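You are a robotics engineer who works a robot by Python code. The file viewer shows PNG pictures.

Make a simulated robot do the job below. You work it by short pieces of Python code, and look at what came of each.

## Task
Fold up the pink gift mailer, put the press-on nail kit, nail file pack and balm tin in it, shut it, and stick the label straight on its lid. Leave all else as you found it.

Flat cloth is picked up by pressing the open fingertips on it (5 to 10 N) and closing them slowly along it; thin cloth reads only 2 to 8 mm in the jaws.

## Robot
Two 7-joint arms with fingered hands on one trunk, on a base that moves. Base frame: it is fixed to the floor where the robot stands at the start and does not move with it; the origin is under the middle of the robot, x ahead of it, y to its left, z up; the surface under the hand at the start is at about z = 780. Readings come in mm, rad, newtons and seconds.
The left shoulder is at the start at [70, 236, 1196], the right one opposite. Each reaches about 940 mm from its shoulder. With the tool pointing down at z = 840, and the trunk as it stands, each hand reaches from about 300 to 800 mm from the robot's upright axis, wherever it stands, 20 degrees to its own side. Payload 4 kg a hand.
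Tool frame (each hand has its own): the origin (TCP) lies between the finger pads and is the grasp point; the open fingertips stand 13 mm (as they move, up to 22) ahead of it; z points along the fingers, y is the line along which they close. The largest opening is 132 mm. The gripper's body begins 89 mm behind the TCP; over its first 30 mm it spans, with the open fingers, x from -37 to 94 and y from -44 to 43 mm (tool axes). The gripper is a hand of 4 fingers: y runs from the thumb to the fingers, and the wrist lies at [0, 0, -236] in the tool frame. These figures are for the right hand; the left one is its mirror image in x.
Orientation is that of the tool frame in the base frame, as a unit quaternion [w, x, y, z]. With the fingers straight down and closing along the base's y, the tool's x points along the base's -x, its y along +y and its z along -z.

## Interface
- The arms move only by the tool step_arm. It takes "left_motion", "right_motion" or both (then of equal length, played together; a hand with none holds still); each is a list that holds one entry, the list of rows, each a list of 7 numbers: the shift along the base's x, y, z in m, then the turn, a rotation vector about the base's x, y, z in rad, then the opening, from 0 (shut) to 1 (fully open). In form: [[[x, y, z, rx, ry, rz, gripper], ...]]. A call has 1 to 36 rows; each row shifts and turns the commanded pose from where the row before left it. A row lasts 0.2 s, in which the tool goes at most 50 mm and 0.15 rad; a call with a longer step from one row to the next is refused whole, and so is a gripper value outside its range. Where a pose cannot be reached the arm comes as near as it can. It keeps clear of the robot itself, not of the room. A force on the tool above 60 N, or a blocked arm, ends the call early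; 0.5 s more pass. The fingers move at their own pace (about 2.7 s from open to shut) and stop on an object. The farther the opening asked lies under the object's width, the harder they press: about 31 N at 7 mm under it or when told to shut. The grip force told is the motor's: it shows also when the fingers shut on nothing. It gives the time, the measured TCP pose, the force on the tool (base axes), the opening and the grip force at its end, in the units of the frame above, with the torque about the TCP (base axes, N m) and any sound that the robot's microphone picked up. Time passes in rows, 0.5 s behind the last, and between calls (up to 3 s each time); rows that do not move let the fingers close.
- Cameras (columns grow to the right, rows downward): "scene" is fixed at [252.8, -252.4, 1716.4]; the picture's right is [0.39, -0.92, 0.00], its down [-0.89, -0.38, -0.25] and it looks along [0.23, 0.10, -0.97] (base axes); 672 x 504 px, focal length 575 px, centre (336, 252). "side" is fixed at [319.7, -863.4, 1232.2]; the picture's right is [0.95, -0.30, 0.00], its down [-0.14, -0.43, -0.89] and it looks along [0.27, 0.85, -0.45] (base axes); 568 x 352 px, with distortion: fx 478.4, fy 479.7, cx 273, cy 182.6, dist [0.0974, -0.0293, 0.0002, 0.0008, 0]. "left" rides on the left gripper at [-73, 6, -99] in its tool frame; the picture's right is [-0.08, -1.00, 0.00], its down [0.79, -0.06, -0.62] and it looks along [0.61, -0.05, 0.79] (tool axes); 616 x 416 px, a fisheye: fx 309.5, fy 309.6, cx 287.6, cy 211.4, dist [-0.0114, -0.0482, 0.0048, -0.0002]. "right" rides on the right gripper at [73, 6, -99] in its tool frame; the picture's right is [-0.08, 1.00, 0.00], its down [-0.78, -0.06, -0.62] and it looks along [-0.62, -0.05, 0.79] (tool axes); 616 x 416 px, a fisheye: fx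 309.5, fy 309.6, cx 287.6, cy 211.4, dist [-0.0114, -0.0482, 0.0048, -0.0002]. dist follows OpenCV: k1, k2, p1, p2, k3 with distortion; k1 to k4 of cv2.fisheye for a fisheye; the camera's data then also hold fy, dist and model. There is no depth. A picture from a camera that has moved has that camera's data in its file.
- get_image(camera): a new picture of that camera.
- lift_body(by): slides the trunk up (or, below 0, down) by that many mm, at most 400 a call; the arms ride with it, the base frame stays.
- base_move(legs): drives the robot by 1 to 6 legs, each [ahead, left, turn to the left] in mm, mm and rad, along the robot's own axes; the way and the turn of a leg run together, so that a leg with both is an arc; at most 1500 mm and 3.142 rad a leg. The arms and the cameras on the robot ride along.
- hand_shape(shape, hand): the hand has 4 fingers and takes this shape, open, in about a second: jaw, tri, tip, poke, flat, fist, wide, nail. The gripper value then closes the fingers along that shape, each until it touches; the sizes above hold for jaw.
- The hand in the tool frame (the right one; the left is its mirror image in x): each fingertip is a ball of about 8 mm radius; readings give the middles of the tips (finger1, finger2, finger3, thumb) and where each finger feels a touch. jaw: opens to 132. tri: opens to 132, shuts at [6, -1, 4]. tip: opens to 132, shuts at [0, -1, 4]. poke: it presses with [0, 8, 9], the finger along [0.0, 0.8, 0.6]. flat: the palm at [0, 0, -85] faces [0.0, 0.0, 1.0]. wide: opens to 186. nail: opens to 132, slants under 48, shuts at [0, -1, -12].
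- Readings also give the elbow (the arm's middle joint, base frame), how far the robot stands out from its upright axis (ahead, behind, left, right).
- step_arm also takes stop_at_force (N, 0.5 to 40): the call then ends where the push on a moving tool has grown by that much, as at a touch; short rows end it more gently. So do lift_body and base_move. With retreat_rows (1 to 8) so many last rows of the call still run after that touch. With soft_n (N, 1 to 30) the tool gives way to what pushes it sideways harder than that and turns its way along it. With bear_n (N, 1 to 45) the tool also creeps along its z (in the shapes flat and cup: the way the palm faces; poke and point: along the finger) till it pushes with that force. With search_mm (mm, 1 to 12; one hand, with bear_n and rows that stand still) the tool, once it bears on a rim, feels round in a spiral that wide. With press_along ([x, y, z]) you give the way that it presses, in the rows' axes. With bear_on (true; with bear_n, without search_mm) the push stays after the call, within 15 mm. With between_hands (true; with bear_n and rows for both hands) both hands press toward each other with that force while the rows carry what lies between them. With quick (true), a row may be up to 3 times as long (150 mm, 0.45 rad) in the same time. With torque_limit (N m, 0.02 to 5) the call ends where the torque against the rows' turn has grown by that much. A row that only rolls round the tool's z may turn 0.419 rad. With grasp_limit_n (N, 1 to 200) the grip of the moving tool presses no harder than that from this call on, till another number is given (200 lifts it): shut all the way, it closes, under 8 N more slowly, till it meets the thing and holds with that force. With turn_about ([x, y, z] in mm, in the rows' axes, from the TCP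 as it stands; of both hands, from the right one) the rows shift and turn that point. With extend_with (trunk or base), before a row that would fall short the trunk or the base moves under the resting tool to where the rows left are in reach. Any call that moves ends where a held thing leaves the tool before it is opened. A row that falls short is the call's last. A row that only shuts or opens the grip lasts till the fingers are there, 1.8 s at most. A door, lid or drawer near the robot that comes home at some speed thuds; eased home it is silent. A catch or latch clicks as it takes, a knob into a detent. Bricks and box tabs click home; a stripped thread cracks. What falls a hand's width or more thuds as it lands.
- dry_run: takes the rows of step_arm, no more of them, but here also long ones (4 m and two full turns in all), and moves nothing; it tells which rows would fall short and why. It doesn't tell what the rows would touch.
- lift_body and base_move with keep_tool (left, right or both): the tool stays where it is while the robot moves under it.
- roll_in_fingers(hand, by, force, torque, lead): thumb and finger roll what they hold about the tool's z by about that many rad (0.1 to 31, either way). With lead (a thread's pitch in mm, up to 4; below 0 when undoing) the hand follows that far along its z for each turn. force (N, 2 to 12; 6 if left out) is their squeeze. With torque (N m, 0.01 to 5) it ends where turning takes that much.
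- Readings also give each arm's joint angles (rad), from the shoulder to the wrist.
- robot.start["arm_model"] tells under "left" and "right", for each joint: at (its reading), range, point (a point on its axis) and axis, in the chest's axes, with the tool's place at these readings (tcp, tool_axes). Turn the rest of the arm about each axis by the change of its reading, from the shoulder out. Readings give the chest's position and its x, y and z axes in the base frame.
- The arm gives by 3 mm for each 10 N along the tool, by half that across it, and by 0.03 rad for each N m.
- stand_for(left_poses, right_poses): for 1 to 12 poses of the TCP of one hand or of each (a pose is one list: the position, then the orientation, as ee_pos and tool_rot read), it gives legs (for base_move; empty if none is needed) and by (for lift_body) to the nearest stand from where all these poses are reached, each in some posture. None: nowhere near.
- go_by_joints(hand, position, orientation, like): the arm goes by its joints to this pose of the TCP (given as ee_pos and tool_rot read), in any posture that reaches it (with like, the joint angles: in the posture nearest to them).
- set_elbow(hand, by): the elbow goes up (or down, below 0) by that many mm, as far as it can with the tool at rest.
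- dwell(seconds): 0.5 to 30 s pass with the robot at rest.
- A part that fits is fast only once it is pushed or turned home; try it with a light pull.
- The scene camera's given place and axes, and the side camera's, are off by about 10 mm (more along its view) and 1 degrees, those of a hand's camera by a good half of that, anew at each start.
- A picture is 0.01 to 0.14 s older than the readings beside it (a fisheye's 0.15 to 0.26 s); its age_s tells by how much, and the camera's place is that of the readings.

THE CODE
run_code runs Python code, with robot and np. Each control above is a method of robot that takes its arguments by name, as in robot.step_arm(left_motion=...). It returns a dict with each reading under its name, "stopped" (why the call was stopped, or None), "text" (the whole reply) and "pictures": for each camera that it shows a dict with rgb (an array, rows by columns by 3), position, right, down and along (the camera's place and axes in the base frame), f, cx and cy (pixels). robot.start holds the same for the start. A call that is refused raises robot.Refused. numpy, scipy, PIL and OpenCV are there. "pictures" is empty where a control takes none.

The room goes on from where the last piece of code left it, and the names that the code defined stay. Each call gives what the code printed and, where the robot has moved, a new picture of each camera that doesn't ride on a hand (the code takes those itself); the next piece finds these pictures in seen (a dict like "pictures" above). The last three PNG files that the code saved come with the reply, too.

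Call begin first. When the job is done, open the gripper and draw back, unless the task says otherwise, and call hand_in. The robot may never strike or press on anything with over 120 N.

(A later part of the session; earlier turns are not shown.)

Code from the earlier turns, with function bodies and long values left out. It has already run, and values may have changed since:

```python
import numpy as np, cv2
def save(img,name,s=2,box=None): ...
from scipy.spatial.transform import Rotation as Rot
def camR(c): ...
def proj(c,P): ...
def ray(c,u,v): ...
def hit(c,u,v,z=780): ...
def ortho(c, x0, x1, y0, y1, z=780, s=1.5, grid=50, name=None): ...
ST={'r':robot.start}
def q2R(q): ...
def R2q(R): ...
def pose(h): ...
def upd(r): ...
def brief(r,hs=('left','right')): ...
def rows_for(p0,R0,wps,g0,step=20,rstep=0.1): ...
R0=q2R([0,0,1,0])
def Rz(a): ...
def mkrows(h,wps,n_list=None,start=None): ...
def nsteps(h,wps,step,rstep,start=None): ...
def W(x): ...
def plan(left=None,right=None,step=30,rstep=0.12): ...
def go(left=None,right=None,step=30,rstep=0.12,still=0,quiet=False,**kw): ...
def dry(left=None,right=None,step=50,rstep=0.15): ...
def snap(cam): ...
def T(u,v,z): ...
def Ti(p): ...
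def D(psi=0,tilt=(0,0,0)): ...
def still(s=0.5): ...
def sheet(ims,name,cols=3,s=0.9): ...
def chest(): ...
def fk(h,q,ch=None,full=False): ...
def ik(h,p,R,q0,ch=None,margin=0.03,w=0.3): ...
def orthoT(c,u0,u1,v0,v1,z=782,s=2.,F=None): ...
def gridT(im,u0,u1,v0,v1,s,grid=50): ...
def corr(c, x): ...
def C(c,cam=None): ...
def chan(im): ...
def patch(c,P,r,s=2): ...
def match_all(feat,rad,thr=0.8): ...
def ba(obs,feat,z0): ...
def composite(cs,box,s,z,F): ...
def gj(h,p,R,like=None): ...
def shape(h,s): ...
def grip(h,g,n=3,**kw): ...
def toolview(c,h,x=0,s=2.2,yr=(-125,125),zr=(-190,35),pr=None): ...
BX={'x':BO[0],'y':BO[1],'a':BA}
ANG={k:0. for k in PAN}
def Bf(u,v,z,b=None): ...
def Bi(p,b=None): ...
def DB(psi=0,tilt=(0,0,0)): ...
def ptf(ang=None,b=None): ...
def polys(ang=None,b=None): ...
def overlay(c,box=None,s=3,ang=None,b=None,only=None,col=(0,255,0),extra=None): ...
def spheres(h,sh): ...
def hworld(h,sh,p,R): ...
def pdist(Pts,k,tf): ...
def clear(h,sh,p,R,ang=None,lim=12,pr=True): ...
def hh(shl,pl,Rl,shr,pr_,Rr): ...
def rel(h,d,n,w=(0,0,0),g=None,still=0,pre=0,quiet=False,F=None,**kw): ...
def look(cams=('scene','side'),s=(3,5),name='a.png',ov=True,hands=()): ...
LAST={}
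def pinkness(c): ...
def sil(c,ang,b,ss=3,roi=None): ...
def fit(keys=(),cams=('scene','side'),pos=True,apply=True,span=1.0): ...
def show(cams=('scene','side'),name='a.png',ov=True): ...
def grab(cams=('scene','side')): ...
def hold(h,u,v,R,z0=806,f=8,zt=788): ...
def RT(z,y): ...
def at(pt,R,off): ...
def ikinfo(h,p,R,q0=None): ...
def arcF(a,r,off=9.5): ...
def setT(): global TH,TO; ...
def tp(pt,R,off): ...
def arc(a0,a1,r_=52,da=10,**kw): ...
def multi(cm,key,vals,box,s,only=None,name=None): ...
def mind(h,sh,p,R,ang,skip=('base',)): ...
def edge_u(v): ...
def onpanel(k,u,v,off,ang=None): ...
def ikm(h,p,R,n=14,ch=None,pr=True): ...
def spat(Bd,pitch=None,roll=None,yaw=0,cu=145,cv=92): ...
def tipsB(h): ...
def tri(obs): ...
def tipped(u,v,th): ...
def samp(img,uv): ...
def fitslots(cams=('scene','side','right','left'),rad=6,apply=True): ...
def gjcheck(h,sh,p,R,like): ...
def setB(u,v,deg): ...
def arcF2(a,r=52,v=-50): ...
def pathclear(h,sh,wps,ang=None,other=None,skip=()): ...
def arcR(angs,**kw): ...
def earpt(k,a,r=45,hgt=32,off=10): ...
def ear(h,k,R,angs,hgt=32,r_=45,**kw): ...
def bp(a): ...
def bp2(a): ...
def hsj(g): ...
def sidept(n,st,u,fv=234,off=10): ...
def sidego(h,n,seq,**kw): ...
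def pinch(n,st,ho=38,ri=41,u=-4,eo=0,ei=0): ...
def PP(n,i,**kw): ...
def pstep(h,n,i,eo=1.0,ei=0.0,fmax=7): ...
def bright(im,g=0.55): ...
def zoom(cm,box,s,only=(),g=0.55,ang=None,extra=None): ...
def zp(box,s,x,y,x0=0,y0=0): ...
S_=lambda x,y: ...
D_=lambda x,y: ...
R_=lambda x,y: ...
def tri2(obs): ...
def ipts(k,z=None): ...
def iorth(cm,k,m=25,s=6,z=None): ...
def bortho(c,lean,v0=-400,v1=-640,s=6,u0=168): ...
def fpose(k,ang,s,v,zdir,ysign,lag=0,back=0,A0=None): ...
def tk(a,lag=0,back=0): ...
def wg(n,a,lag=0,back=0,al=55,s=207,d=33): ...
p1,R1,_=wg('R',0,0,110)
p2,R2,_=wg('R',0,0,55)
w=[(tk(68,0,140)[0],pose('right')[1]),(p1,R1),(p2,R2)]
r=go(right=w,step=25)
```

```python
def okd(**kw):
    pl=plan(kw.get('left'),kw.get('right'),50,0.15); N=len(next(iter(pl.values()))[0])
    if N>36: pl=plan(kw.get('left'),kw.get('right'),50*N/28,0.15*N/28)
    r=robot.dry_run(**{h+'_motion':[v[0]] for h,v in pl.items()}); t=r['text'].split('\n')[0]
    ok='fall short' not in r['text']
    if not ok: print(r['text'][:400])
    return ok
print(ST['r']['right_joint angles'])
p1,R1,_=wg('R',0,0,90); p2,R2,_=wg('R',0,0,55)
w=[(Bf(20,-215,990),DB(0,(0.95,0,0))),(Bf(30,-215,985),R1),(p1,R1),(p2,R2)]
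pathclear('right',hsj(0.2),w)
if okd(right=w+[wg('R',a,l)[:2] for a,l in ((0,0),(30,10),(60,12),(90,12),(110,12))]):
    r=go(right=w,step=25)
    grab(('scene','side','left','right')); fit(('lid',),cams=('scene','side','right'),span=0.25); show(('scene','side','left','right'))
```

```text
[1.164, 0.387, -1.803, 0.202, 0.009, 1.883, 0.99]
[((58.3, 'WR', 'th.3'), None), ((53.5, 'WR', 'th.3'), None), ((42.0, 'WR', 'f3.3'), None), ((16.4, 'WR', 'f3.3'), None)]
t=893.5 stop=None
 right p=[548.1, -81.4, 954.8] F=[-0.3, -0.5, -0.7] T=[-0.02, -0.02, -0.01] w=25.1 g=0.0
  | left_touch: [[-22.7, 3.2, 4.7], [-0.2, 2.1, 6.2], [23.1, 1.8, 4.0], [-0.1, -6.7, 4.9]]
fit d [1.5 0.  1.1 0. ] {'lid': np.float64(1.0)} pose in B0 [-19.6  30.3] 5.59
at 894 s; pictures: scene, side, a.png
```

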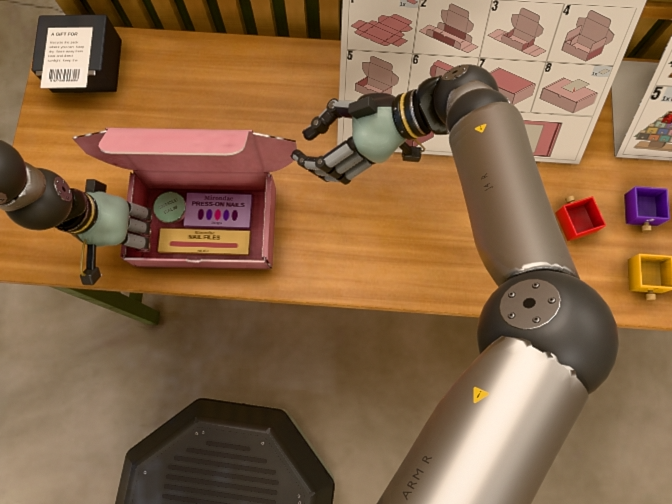

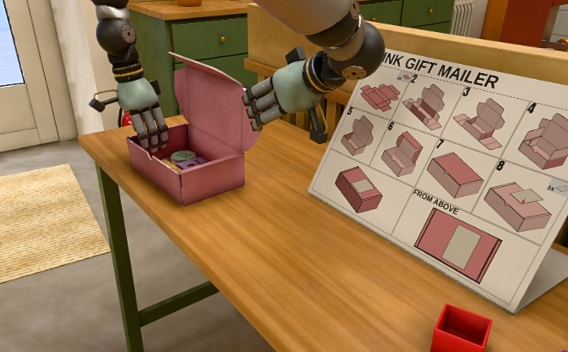

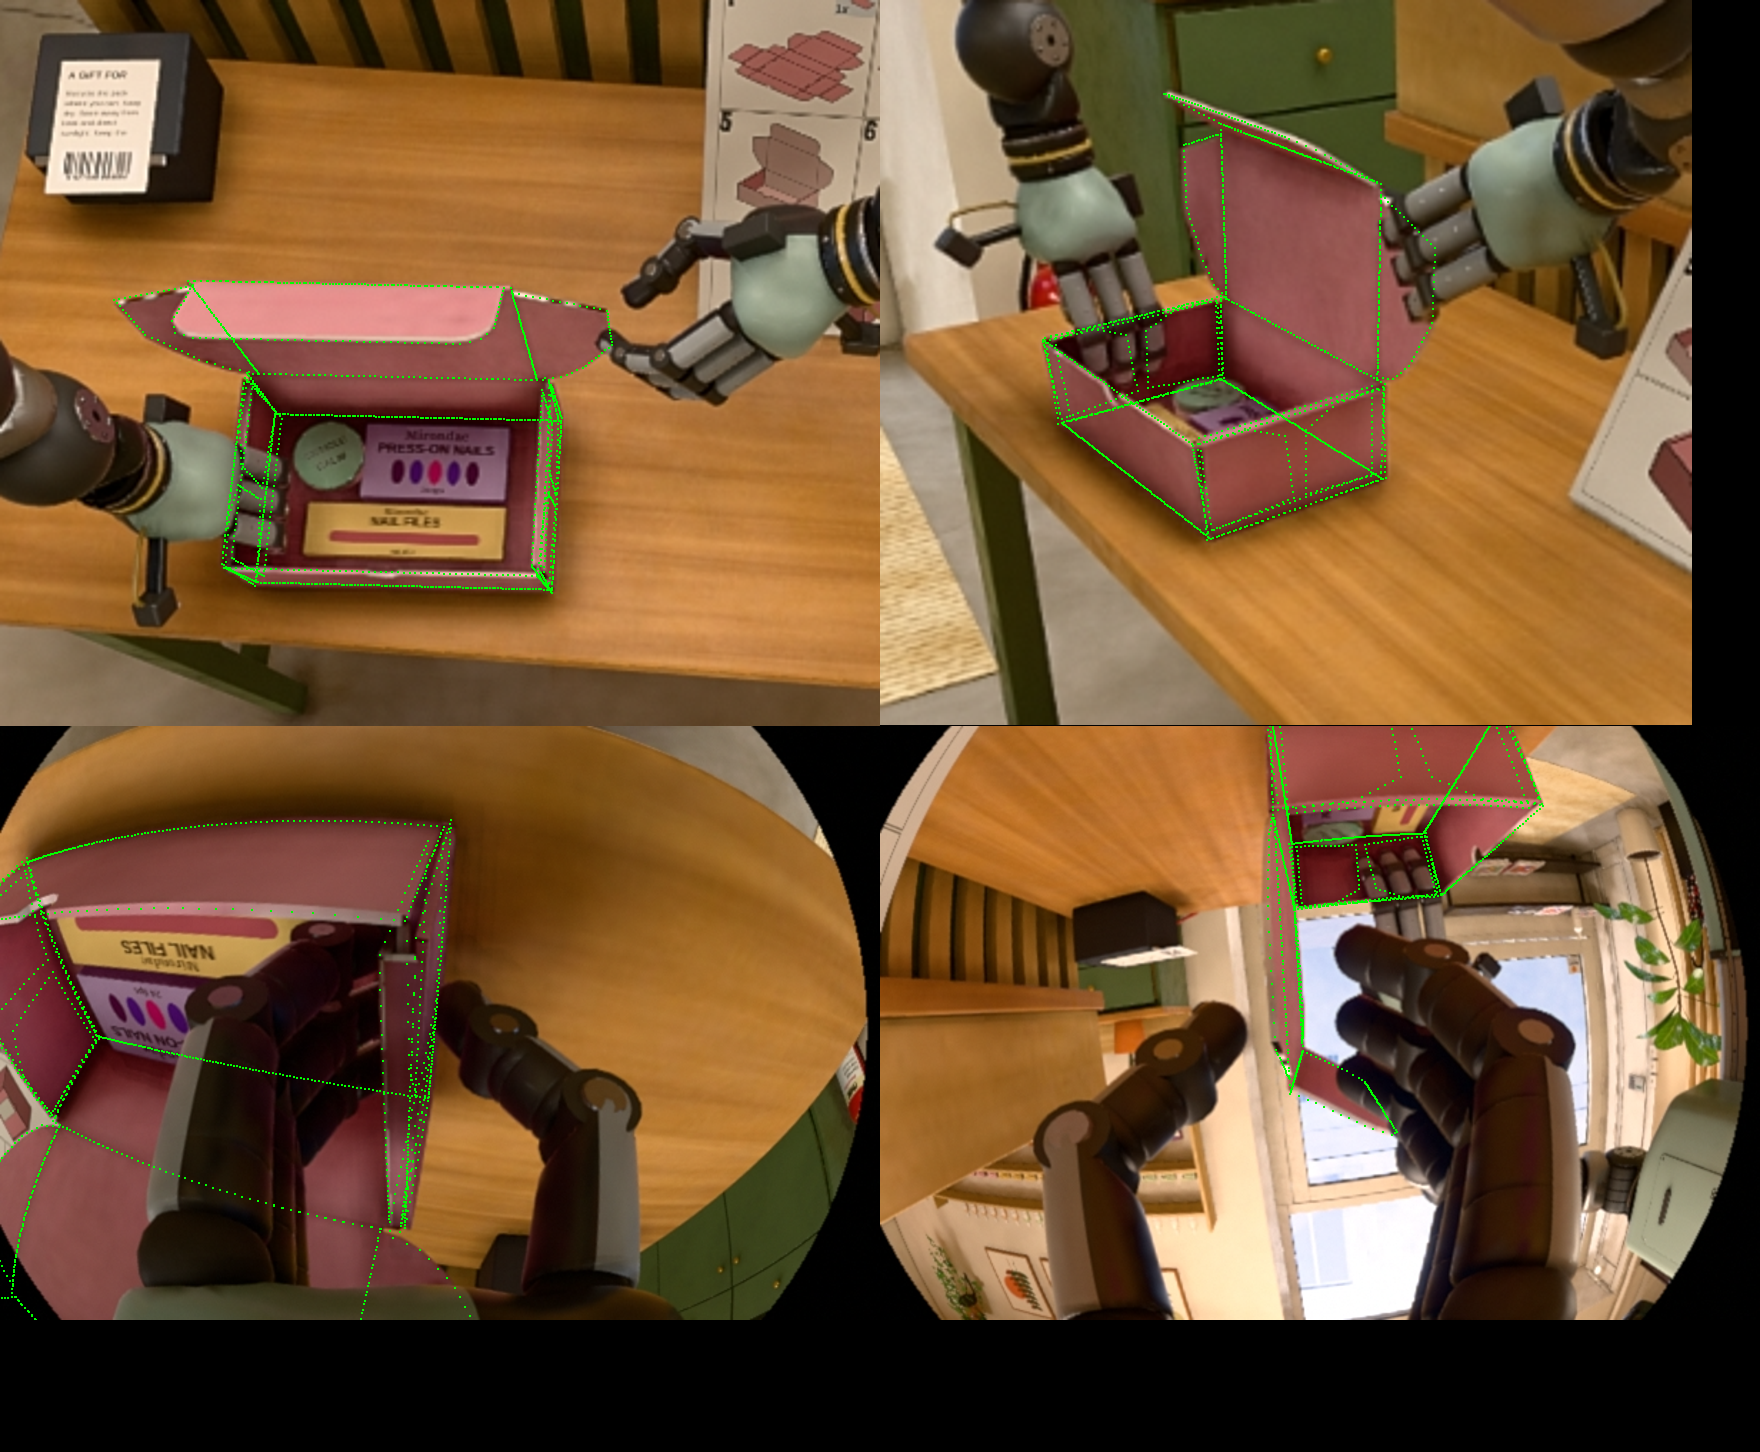

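```python
r=go(right=[(*wg('R',0)[:2],0.2)],step=10,stop_at_force=3,still=1); print(tipsB('right'),Bi(onpanel('WR',207,-135.5,0)))
r=grip('right',0.0,5,grasp_limit_n=30); brief(r,('right',))
r=go(right=[wg('R',a,min(12,a*0.4))[:2] for a in (10,20,30,45,60)],step=6,rstep=0.06,stop_at_force=12,still=2)
ANG['WR']=60
grab(('scene','side','left','right')); show(('scene','side','left','right'))
```

```text
t=896.2 stop=None
 right p=[533.6, -39.6, 921.0] F=[0.8, 0.4, -0.4] T=[-0.03, -0.02, 0.04] w=25.1 g=0.2
  | left_touch: [[-22.9, 2.3, 4.2], [-0.2, 2.6, 5.1], [23.2, 2.1, 3.4], [-0.5, -6.4, 4.9]]
[[  52.9 -146.4  900.5]
 [  55.2 -134.5  918.7]
 [  56.1 -121.1  938.2]
 [  97.4 -135.7  917.8]] [  77.44134153 -135.5         919.57341333]
t=898.6 stop=None
 right p=[533.4, -39.5, 920.8] F=[-0.5, 0.4, 0.0] T=[-0.01, 0.05, 0.03] w=0.3 g=30.6
  | left_mean force: [0.18, -0.32, 0.04]
  | left_touch: [[-23.3, 3.3, 4.1], [0.2, 1.7, 5.4], [22.5, 2.3, 4.1], [0.0, -7.1, 4.6]]
  | right_mean force: [-0.18, 0.33, 0.03]
  | right_touch: [[22.8, 1.2, 5.6], [0.3, 1.3, 4.6], [-23.3, 0.8, 4.1], [-0.1, -2.0, 3.5]]
t=904.3 stop=None
 right p=[498.5, -35.7, 925.4] F=[-1.8, 1.2, -0.9] T=[-0.08, 0.02, 0.17] w=0.2 g=30.1
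  | left_mean force: [1.75, -1.34, 0.05]
  | left_touch: [[-23.7, 3.2, 4.4], [-0.5, 2.1, 5.6], [23.3, 1.3, 4.3], [0.3, -7.3, 4.7]]
  | right_mean force: [-1.11, 1.39, -1.89]
  | right_touch: [[23.6, -1.4, 5.3], [0.0, 1.0, 5.4], [-23.6, 2.7, 5.8], [0.0, -1.5, 1.7]]
at 904 s; pictures: scene, side, a.png
```

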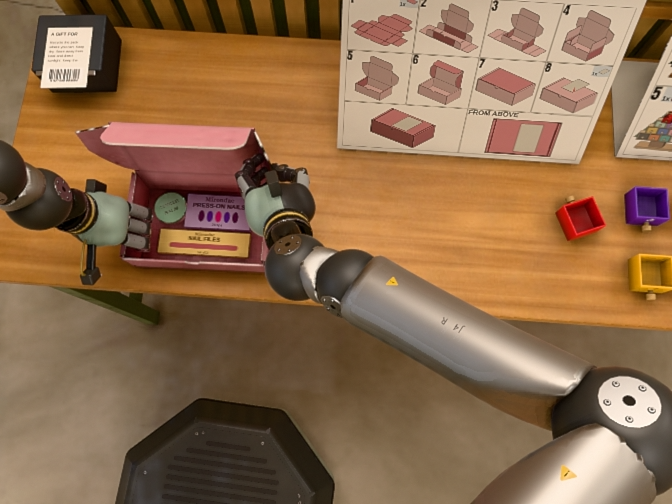

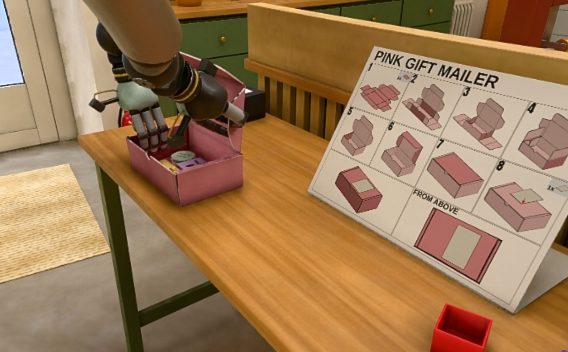

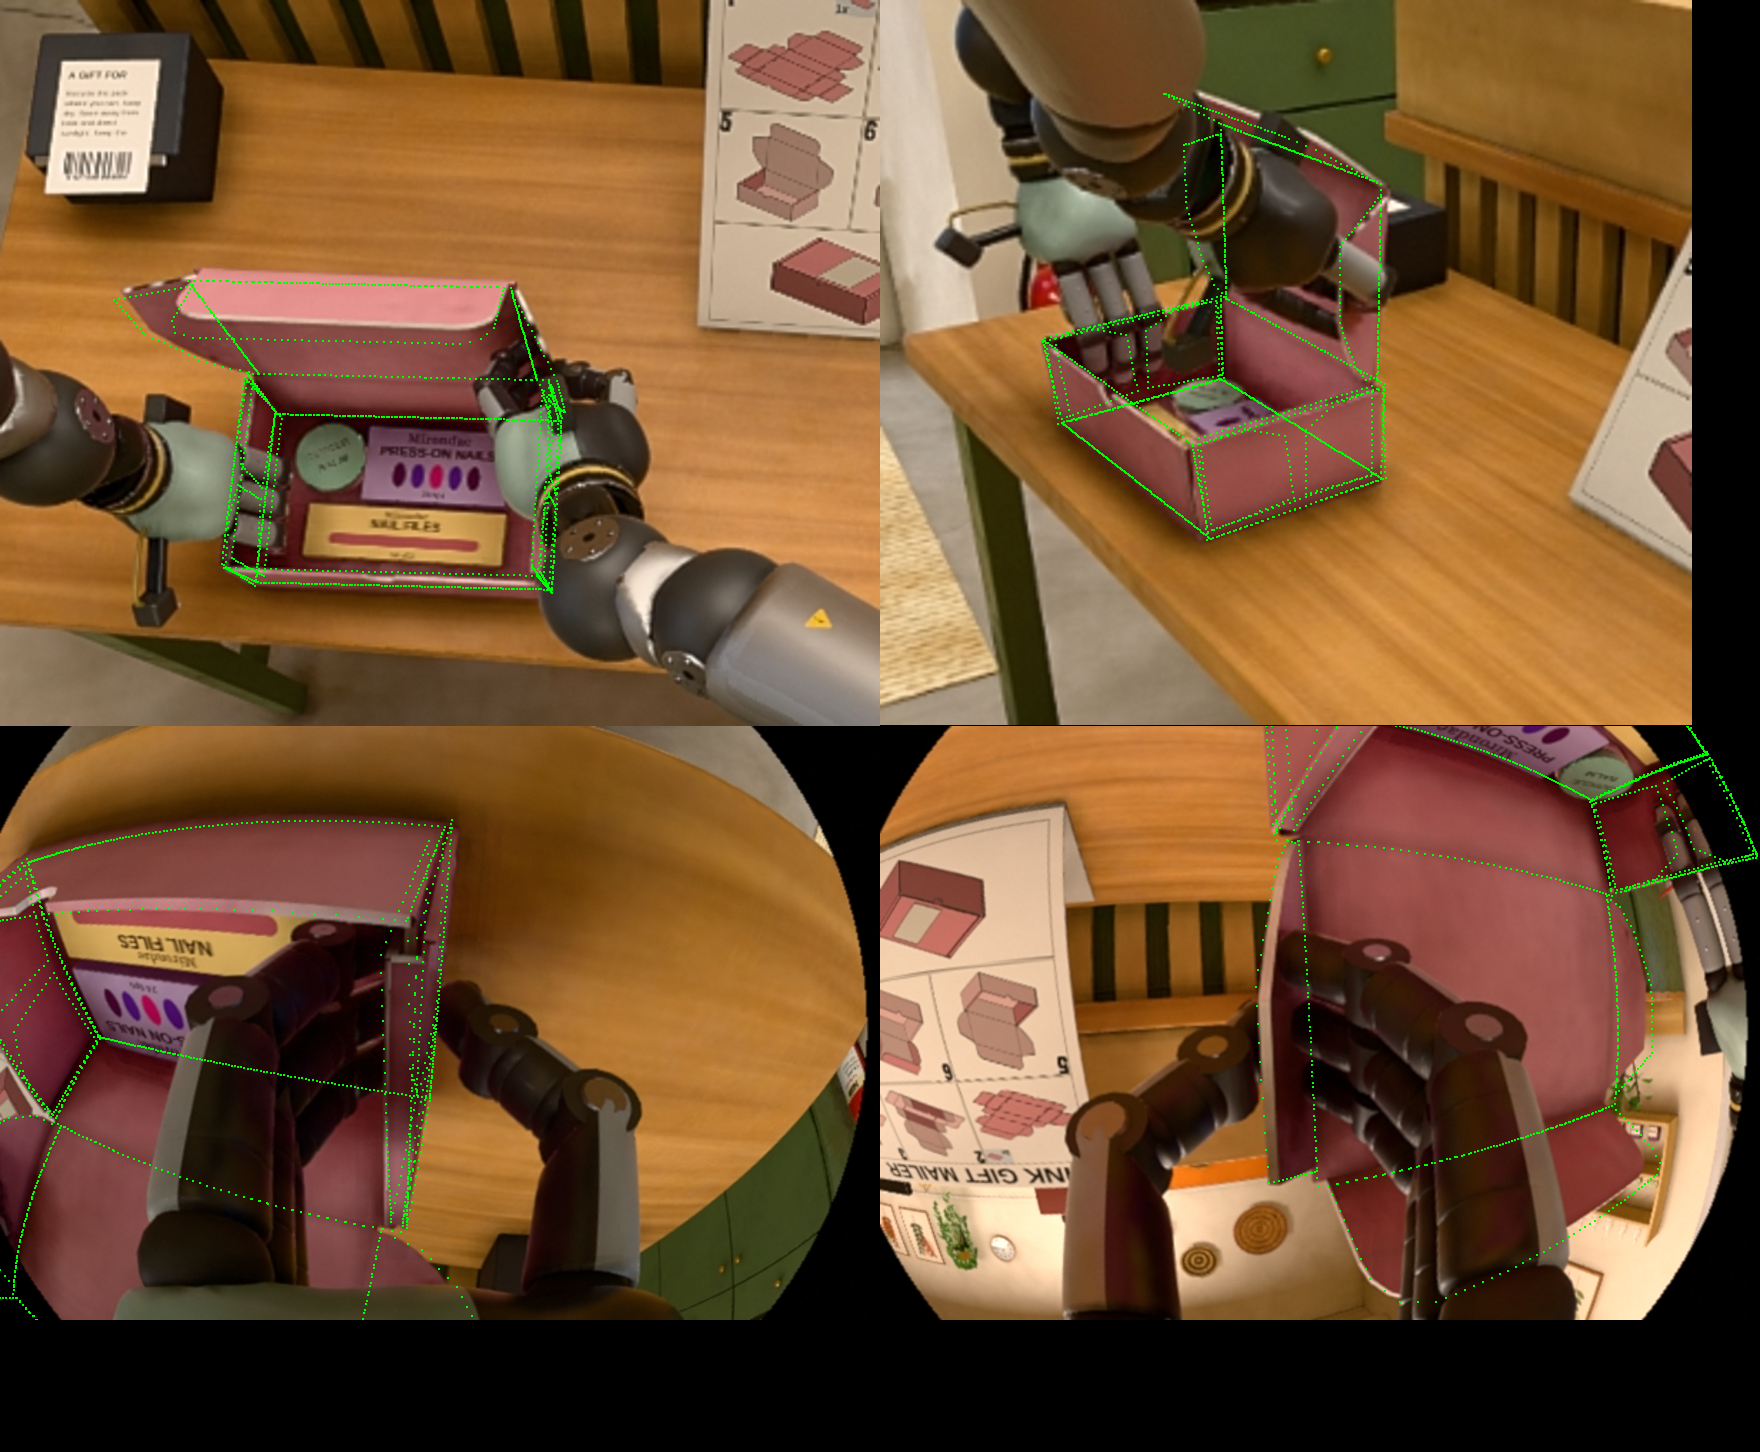

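```python
def lagof(r,h,al=55):
    t=r[h+'_touch'] if h+'_touch' in r else None
    return t
w=[wg('R',a,11)[:2] for a in (75,90,102,112)]
print([hh('jaw.15',*pose('left'),'jaw0',*x) for x in w])
if okd(right=w):
    r=go(right=w,step=6,rstep=0.06,stop_at_force=12,still=2)
    grab(('scene','right')); a1=[overlay(LAST['scene'],(60,80,320,300),3.3,ang=dict(ANG,WR=112)),overlay(LAST['right'],None,1.4,ang=dict(ANG,WR=112))]
    r=still(7); brief(r,('right',))
    for a,lag in ((100,5),(88,0)):
        r=go(right=[wg('R',a,lag)[:2]],step=6,rstep=0.06,still=4)
    sheet(a1,'a.png',cols=2,s=1)
```

```text
[(140.1, 'f3.1', 'f1.1'), (122.3, 'f3.1', 'f1.1'), (96.8, 'wrist', 'wrist'), (49.3, 'wrist', 'wrist')]
t=908.5 stop=None
 right p=[488.2, -1.2, 923.4] F=[-2.2, 1.8, -0.6] T=[-0.08, 0.06, 0.16] w=0.1 g=30.0
  | left_mean force: [2.3, -1.7, 0.24]
  | left_touch: [[-23.2, 2.6, 4.6], [-0.4, 1.9, 5.3], [22.8, 2.4, 3.9], [0.0, -7.6, 4.9]]
  | right_mean force: [-1.63, 1.99, -0.56]
  | right_touch: [[23.3, 0.0, 4.2], [-0.1, 0.5, 4.9], [-23.3, 2.5, 5.3], [-0.2, -1.5, 2.0]]
t=915.5 stop=None
 right p=[488.1, -1.3, 923.4] F=[-1.5, 2.1, -0.3] T=[-0.05, 0.04, 0.14] w=0.2 g=30.0
  | left_mean force: [2.14, -1.77, 0.34]
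  | left_touch: [[-22.9, 1.9, 3.5], [0.0, 1.9, 4.9], [22.6, 2.4, 3.8], [-0.5, -7.0, 4.6]]
  | right_mean force: [-1.68, 2.17, -0.45]
  | right_touch: [[23.2, -0.3, 4.8], [0.2, 0.9, 4.5], [-22.8, 3.7, 4.6], [0.1, -2.0, 2.0]]
t=917.6 stop=None
 right p=[485.3, -11.5, 923.6] F=[-0.9, 1.0, -0.8] T=[-0.03, 0.06, 0.08] w=0.3 g=29.7
  | left_mean force: [1.45, -1.47, 0.1]
  | left_touch: [[-23.4, 3.3, 4.1], [-0.2, 1.9, 5.1], [22.5, 2.4, 4.2], [-0.4, -6.6, 4.8]]
  | right_mean force: [-1.46, 1.29, -1.14]
  | right_touch: [[22.8, 0.2, 4.9], [0.2, 1.4, 5.3], [-23.3, 2.4, 4.0], [-0.1, -1.8, 1.6]]
t=919.5 stop=None
 right p=[489.5, -19.3, 924.4] F=[-0.9, 0.4, -1.5] T=[-0.02, 0.06, 0.04] w=0.4 g=29.9
  | left_mean force: [0.7, -0.55, 0.23]
  | left_touch: [[-23.6, 3.1, 4.9], [0.2, 2.2, 5.2], [24.2, 3.2, 4.2], [0.5, -7.1, 5.1]]
  | right_mean force: [-0.88, 0.94, -1.13]
  | right_touch: [[22.6, 0.6, 5.3], [0.1, 1.2, 3.4], [-22.7, 1.6, 3.9], [-0.4, -1.8, 3.4]]
at 920 s; pictures: scene, side, a.png
```

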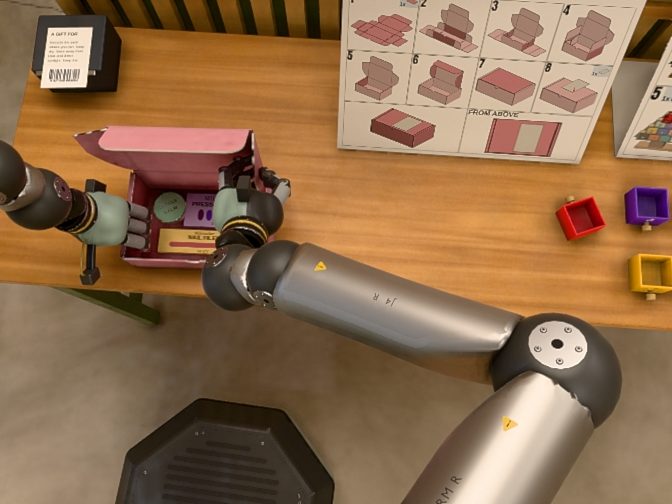

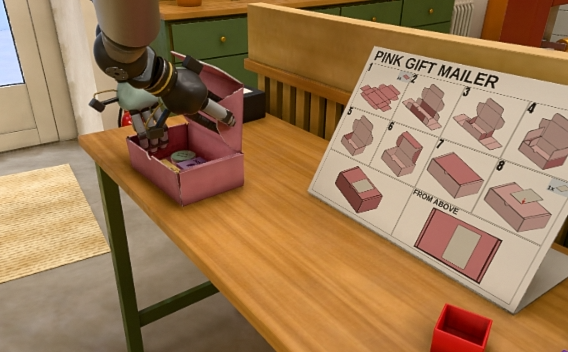

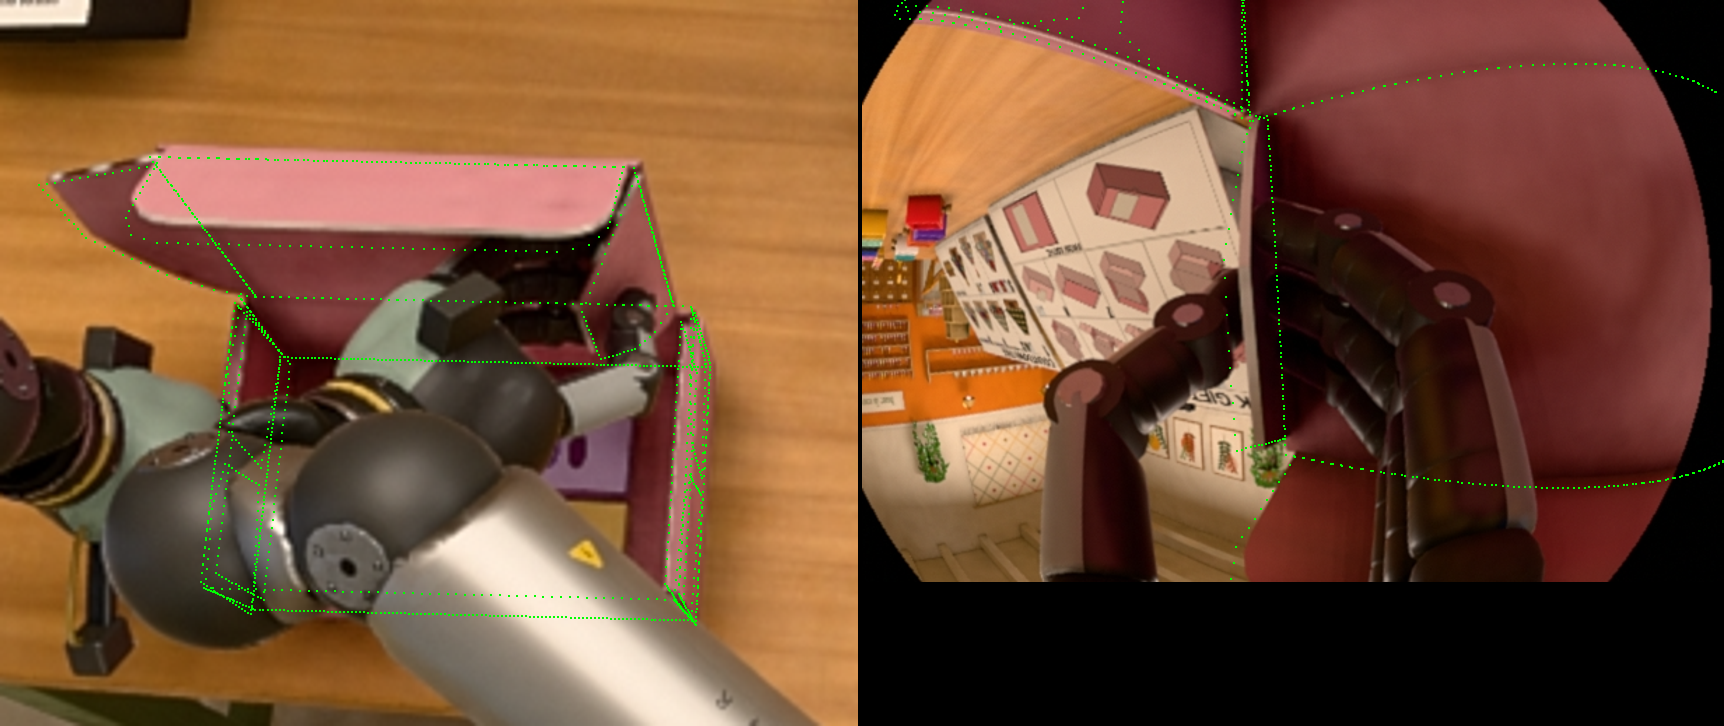

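```python
r=grip('right',0.2,4); brief(r,('right',))
r=go(right=[wg('R',86,0,70)[:2]],step=15)
ANG['WR']=86
grab(('scene','side','left','right')); fit(('lid','WR'),cams=('scene','side','right'),span=0.25); show(('scene','side','left','right'))
```

```text
t=921.5 stop=None
 right p=[489.9, -19.6, 924.9] F=[-0.7, -0.8, -1.2] T=[-0.03, 0.0, 0.01] w=27.8 g=0.0
  | left_mean force: [0.33, 0.01, 0.12]
  | left_touch: [[-23.1, 2.7, 4.1], [0.2, 2.4, 4.8], [22.2, 2.0, 4.4], [-0.4, -6.8, 4.8]]
  | right_mean force: [-0.09, -0.11, -0.38]
t=923.7 stop=None
 right p=[439.2, -44.2, 967.0] F=[-0.4, -0.1, 0.6] T=[0.04, -0.02, 0.0] w=27.8 g=0.2
  | left_touch: [[-23.7, 3.3, 4.0], [-0.4, 2.4, 5.0], [23.1, 1.2, 4.1], [-0.4, -6.7, 4.6]]
fit d [ 0.8  1.2  0.  -0.8  4. ] {'lid': np.float64(0.3), 'WR': np.float64(90.0)} pose in B0 [-18.6  31.3] 5.59
at 924 s; pictures: scene, side, a.png
```

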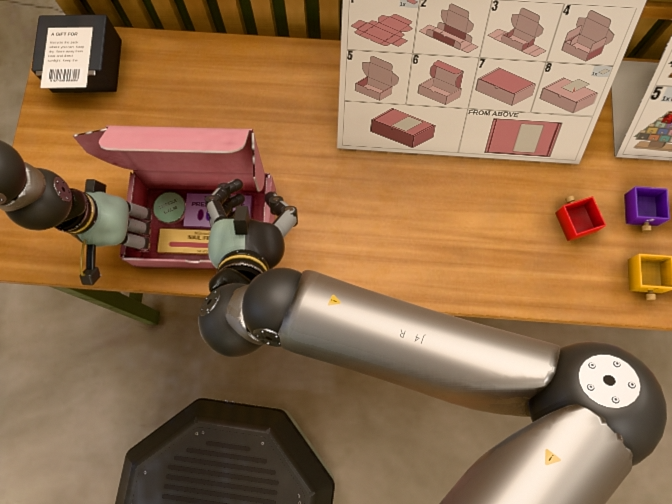

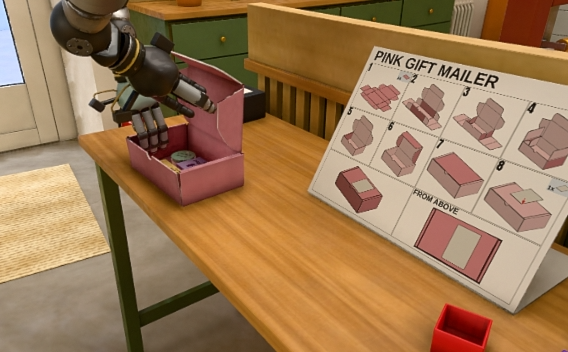

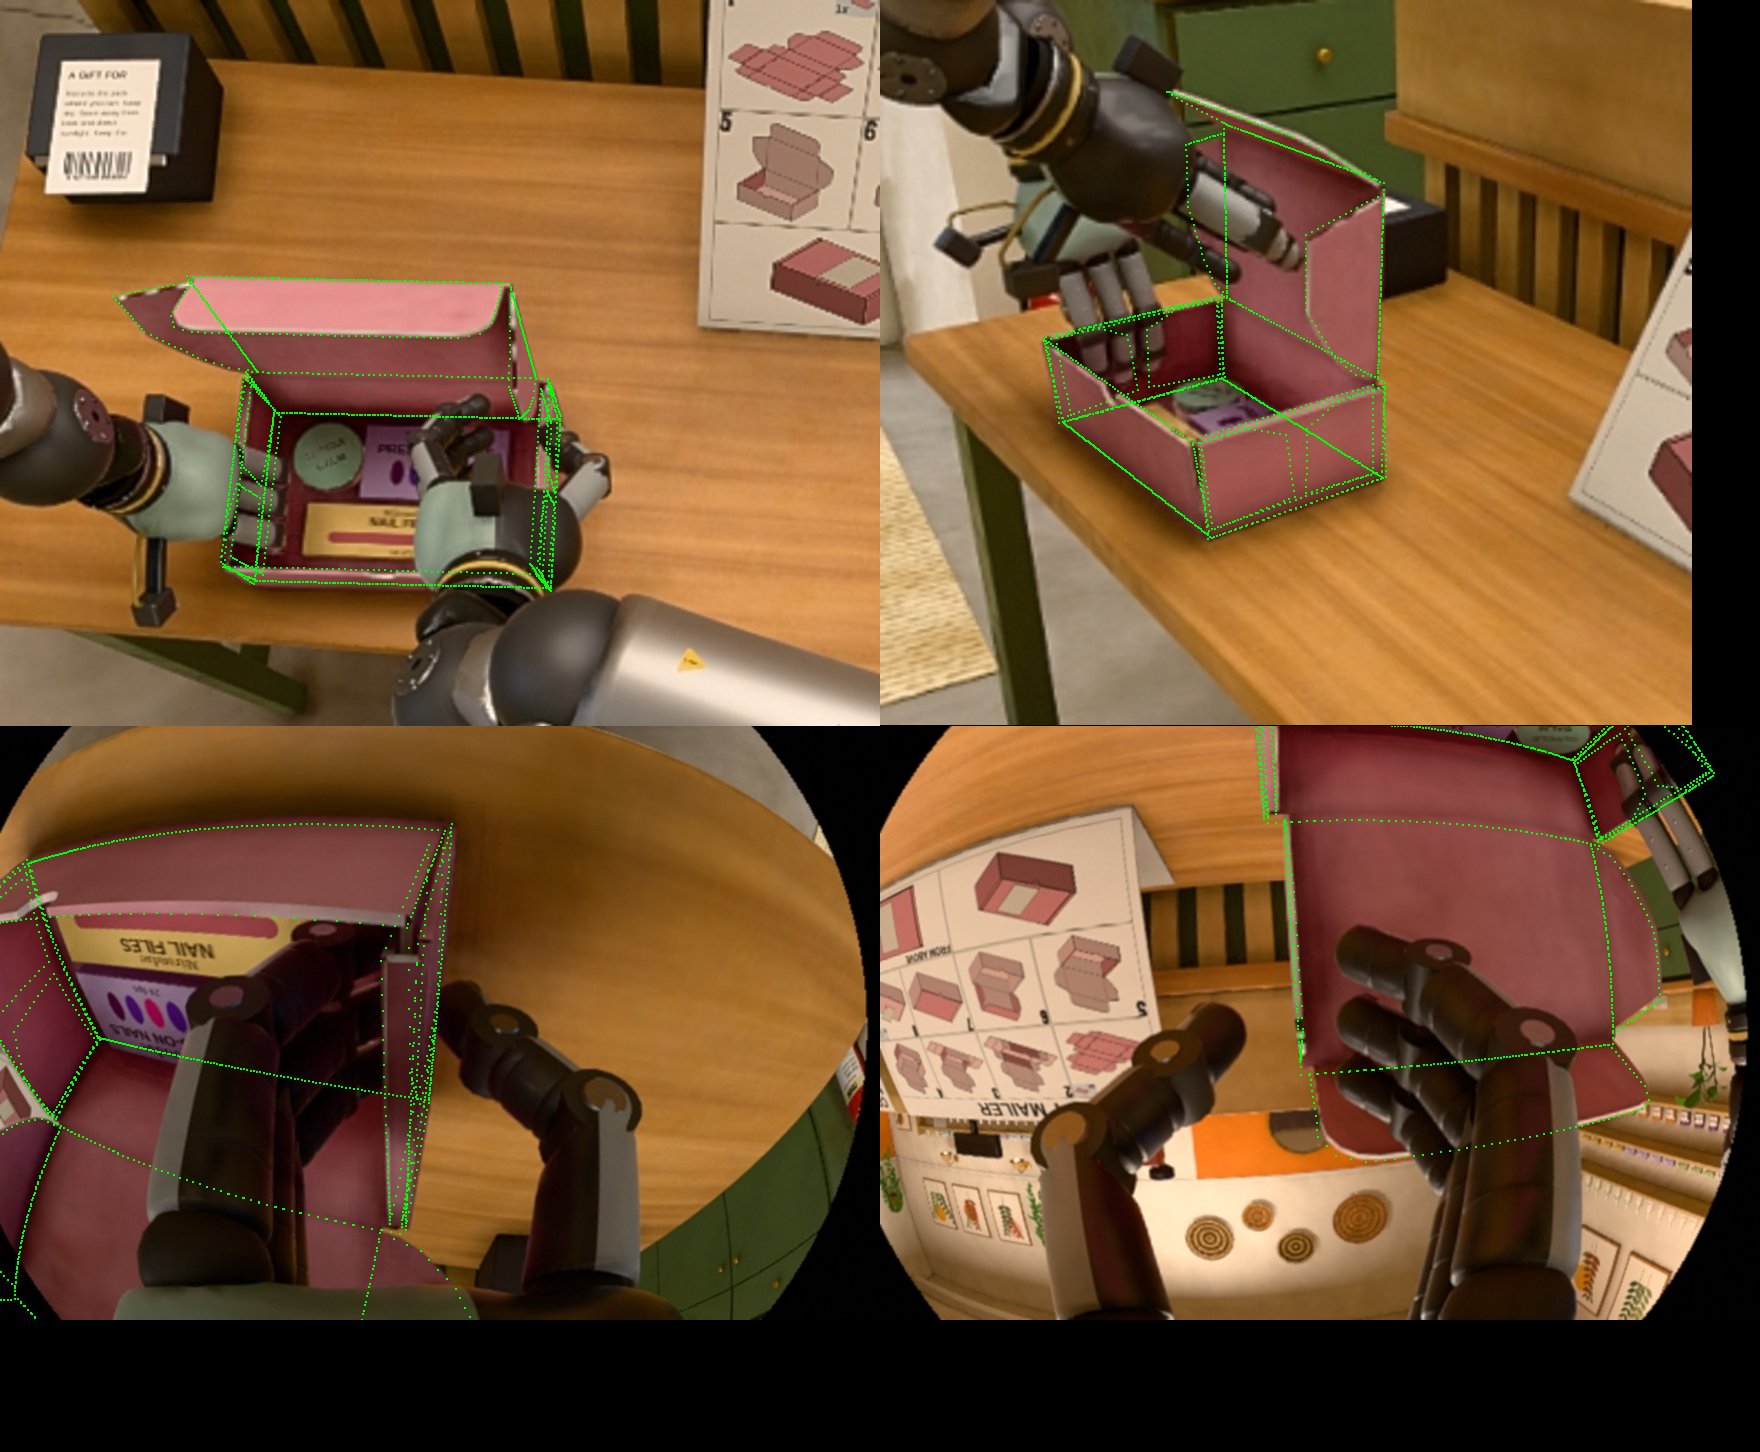

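```python
ANG.update(WR=89,tuck=61,F=85)
HR=(Bf(-24,-110,818),Rz(BX['a'])*Rot.from_rotvec([0.15,0,0])*Rot.from_rotvec([0,-0.12,0])*R0)
upR=HR[0]-HR[1].apply([0,0,70])
wr=[(Bf(-35,-125,950),DB(0,(0.1,-0.4,0))),(upR,HR[1])]
pathclear('right',hsj(0.25),wr+[HR],other='jaw0')
if okd(right=wr+[HR]):
    r=go(right=[(*x,0.25) for x in wr],step=20)
    r=go(right=[(*HR,0.25)],step=10,stop_at_force=4); print(tipsB('right'))
grab(('scene','side','left','right')); show(('scene','side','left','right'))
```

```text
[((21.5, 'WR', 'f3.3'), 139.6), ((20.5, 'WR', 'f3.3'), 144.4), ((7.0, 'WR', 'pod'), 123.7)]
t=926.1 stop=None
 right p=[428.5, -60.9, 886.5] F=[-0.2, 0.6, 0.4] T=[0.0, 0.01, -0.02] w=33.7 g=0.0
  | left_touch: [[-23.5, 3.1, 3.8], [0.2, 2.0, 4.6], [22.9, 1.9, 3.7], [-0.4, -6.5, 5.2]]
t=929.3 stop=None
 right p=[430.0, -48.8, 818.3] F=[0.1, 0.1, 0.8] T=[0.03, -0.02, 0.0] w=33.7 g=0.0
  | left_touch: [[-22.0, 3.1, 3.8], [0.5, 1.5, 4.6], [22.9, 1.3, 3.4], [-0.5, -7.4, 5.0]]
[[ -47.6  -85.6  814.1]
 [ -24.4  -84.7  816.2]
 [  -1.4  -85.3  820.2]
 [ -25.1 -135.2  811.7]]
at 929 s; pictures: scene, side, a.png
```

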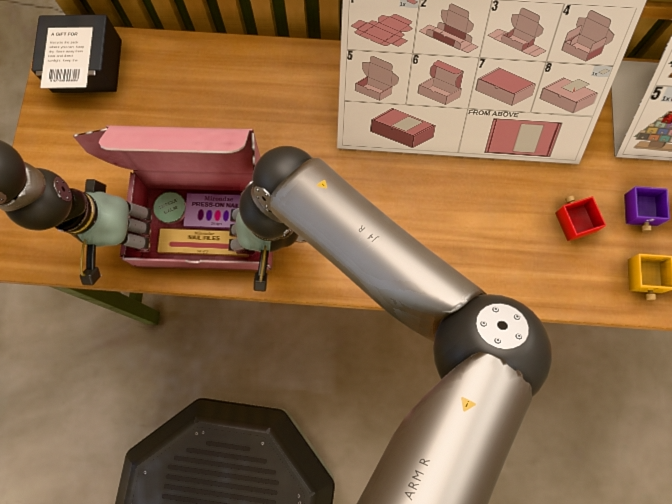

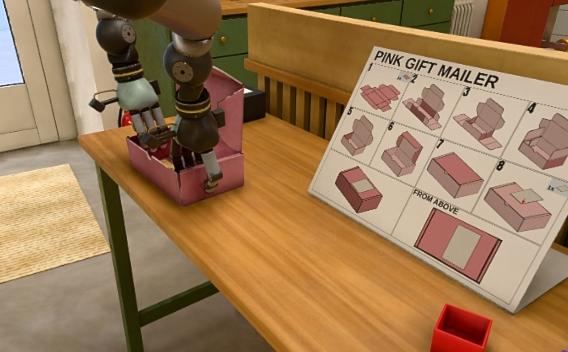

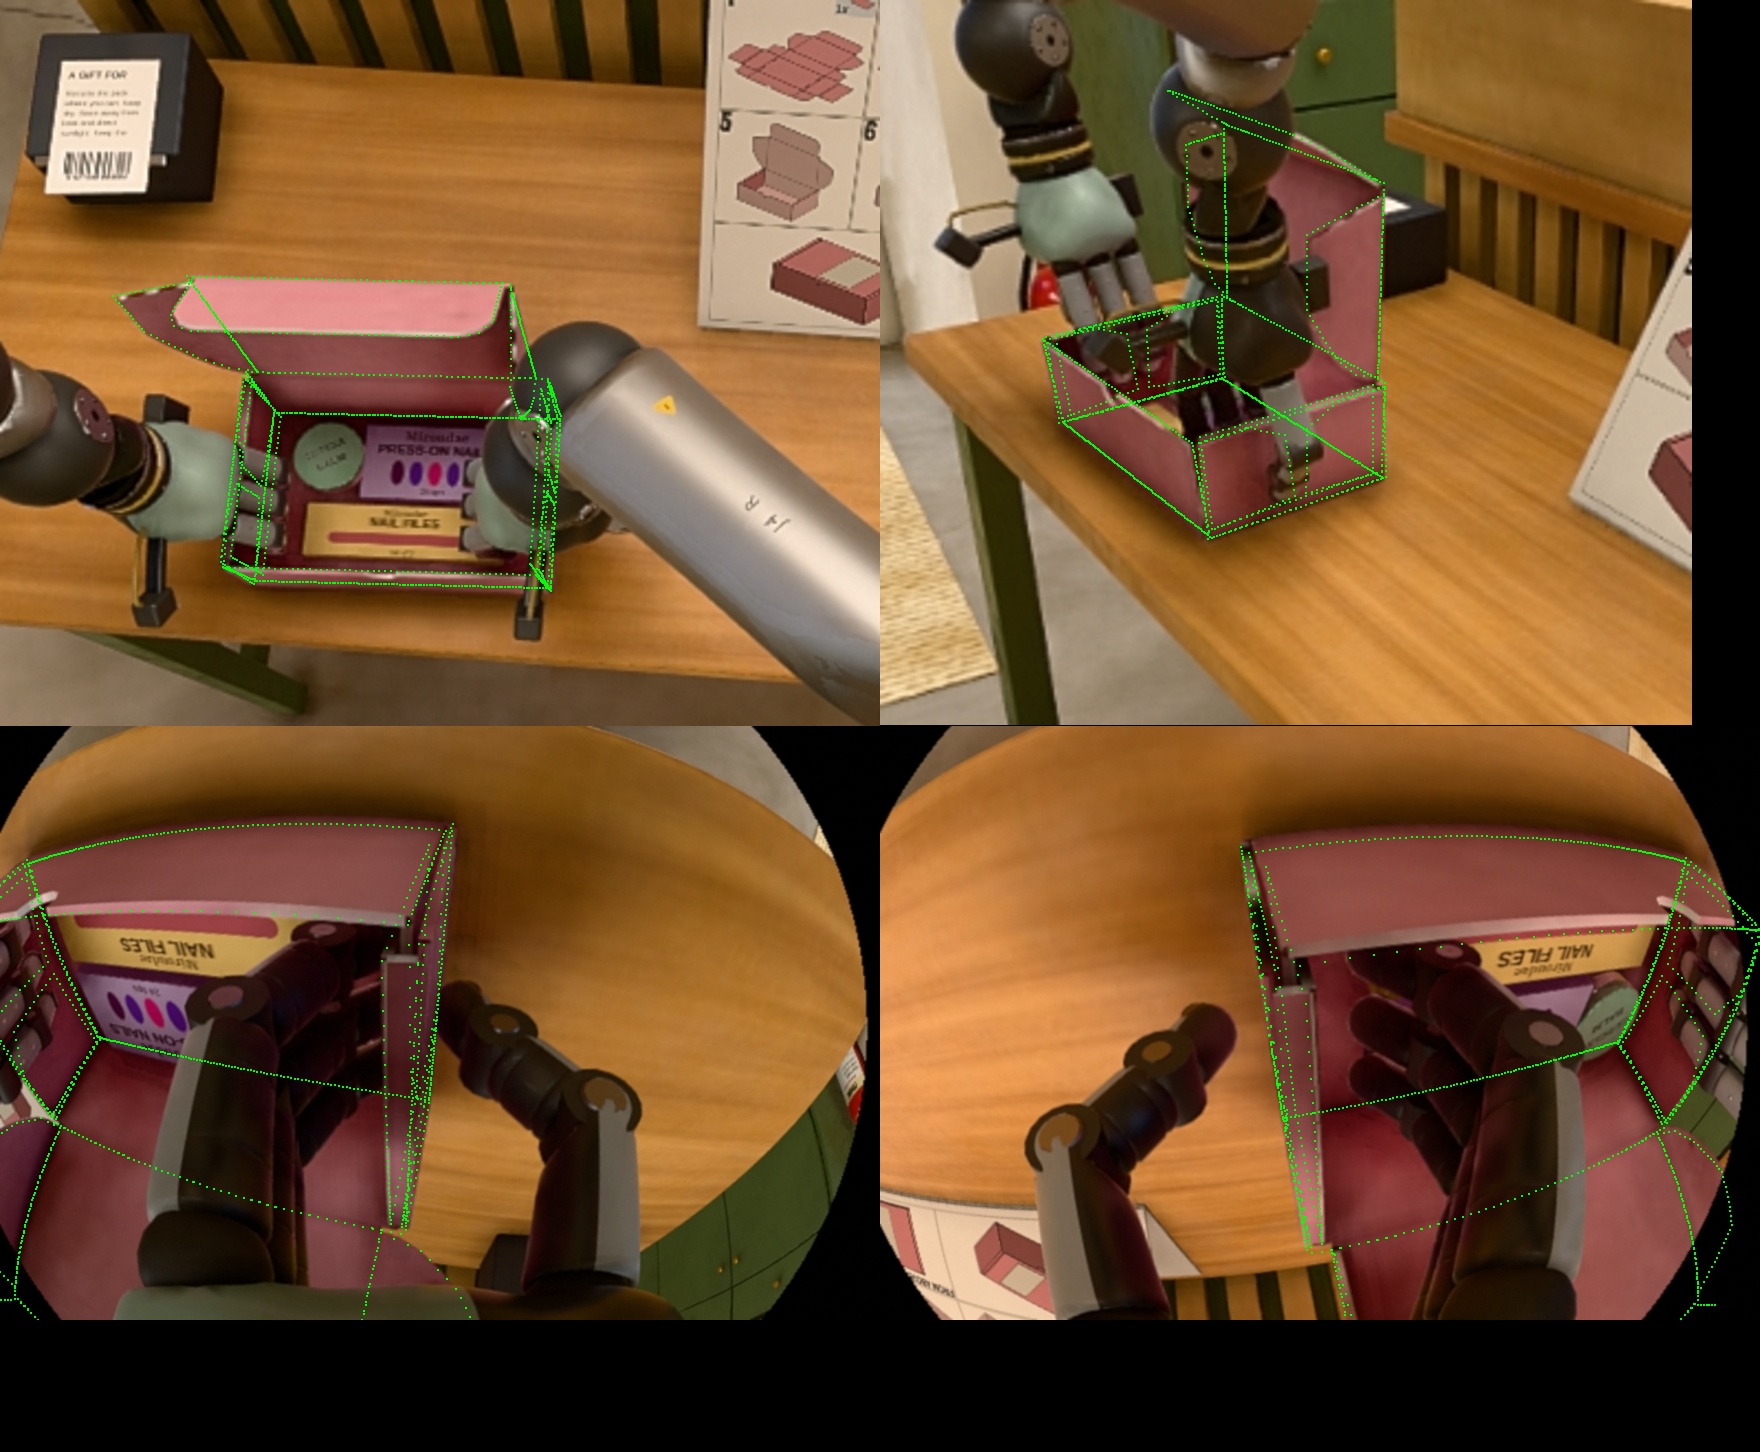

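```python
setB(-20.3,31.3,5.0)
r=grip('left',0.25,4); r=grip('right',0.0,5,grasp_limit_n=24); brief(r)
pl_,Rl_=pose('left')
p1,R1,_=wg('L',0,0,90); p2,R2,_=wg('L',0,0,55)
w=[(pl_-Rl_.apply([0,0,75]),Rl_),(Bf(-20,200,950),DB(np.pi,(-0.5,0,0))),(Bf(30,215,985),R1),(p1,R1),(p2,R2)]
pathclear('left',hsj(0.25),w,other='jaw0')
if okd(left=w+[wg('L',a,l)[:2] for a,l in ((0,0),(30,10),(60,12),(90,12),(110,12))]):
    r=go(left=w[:1],step=15); r=go(left=[(*x,0.2) for x in w[1:]],step=25)
    grab(('scene','side','left','right')); fit(('lid',),cams=('scene','side','left','right'),span=0.25); show(('scene','side','left','right'))
```

```text
t=933.7 stop=None
 left p=[353.7, 154.8, 817.0] F=[-0.7, -0.2, -0.8] T=[-0.01, -0.01, 0.0] w=34.1 g=0.1
 right p=[430.1, -49.3, 817.9] F=[0.7, -0.7, -0.2] T=[0.05, 0.03, -0.01] w=7.4 g=23.9
  | left_mean force: [-0.04, 0.13, -0.02]
  | right_mean force: [-0.08, 0.19, 0.03]
  | right_touch: [[22.6, 1.8, 3.9], [0.3, 2.4, 4.3], [-23.9, 3.1, 3.6], [0.2, -6.7, 3.5]]
[((9.7, 'SL', 'f1.3'), 124.1), ((30.1, 'SL', 'f1.3'), 146.5), ((52.4, 'WL', 'th.3'), 245.0), ((43.2, 'WL', 'th.3'), 281.9), ((19.3, 'WL', 'f3.3'), 254.7)]
t=935.2 stop=None
 left p=[340.6, 162.5, 890.8] F=[0.8, 0.0, -0.4] T=[0.0, -0.03, 0.0] w=34.1 g=0.1
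  | right_touch: [[22.9, 2.4, 4.4], [0.1, 1.8, 4.0], [-23.5, 3.1, 4.0], [-0.3, -6.3, 3.1]]
t=940.3 stop=None
 left p=[423.9, 264.4, 954.2] F=[0.3, -1.0, -1.0] T=[0.03, 0.01, 0.05] w=27.7 g=0.1
  | right_touch: [[23.3, 0.5, 4.2], [-0.1, 1.9, 3.9], [-22.2, 1.5, 4.1], [0.2, -7.8, 3.9]]
fit d [-0.4 -0.9  0.8 -0.7] {'lid': np.float64(-0.4)} pose in B0 [-21.   30.6] 5.29
at 940 s; pictures: scene, side, a.png
```

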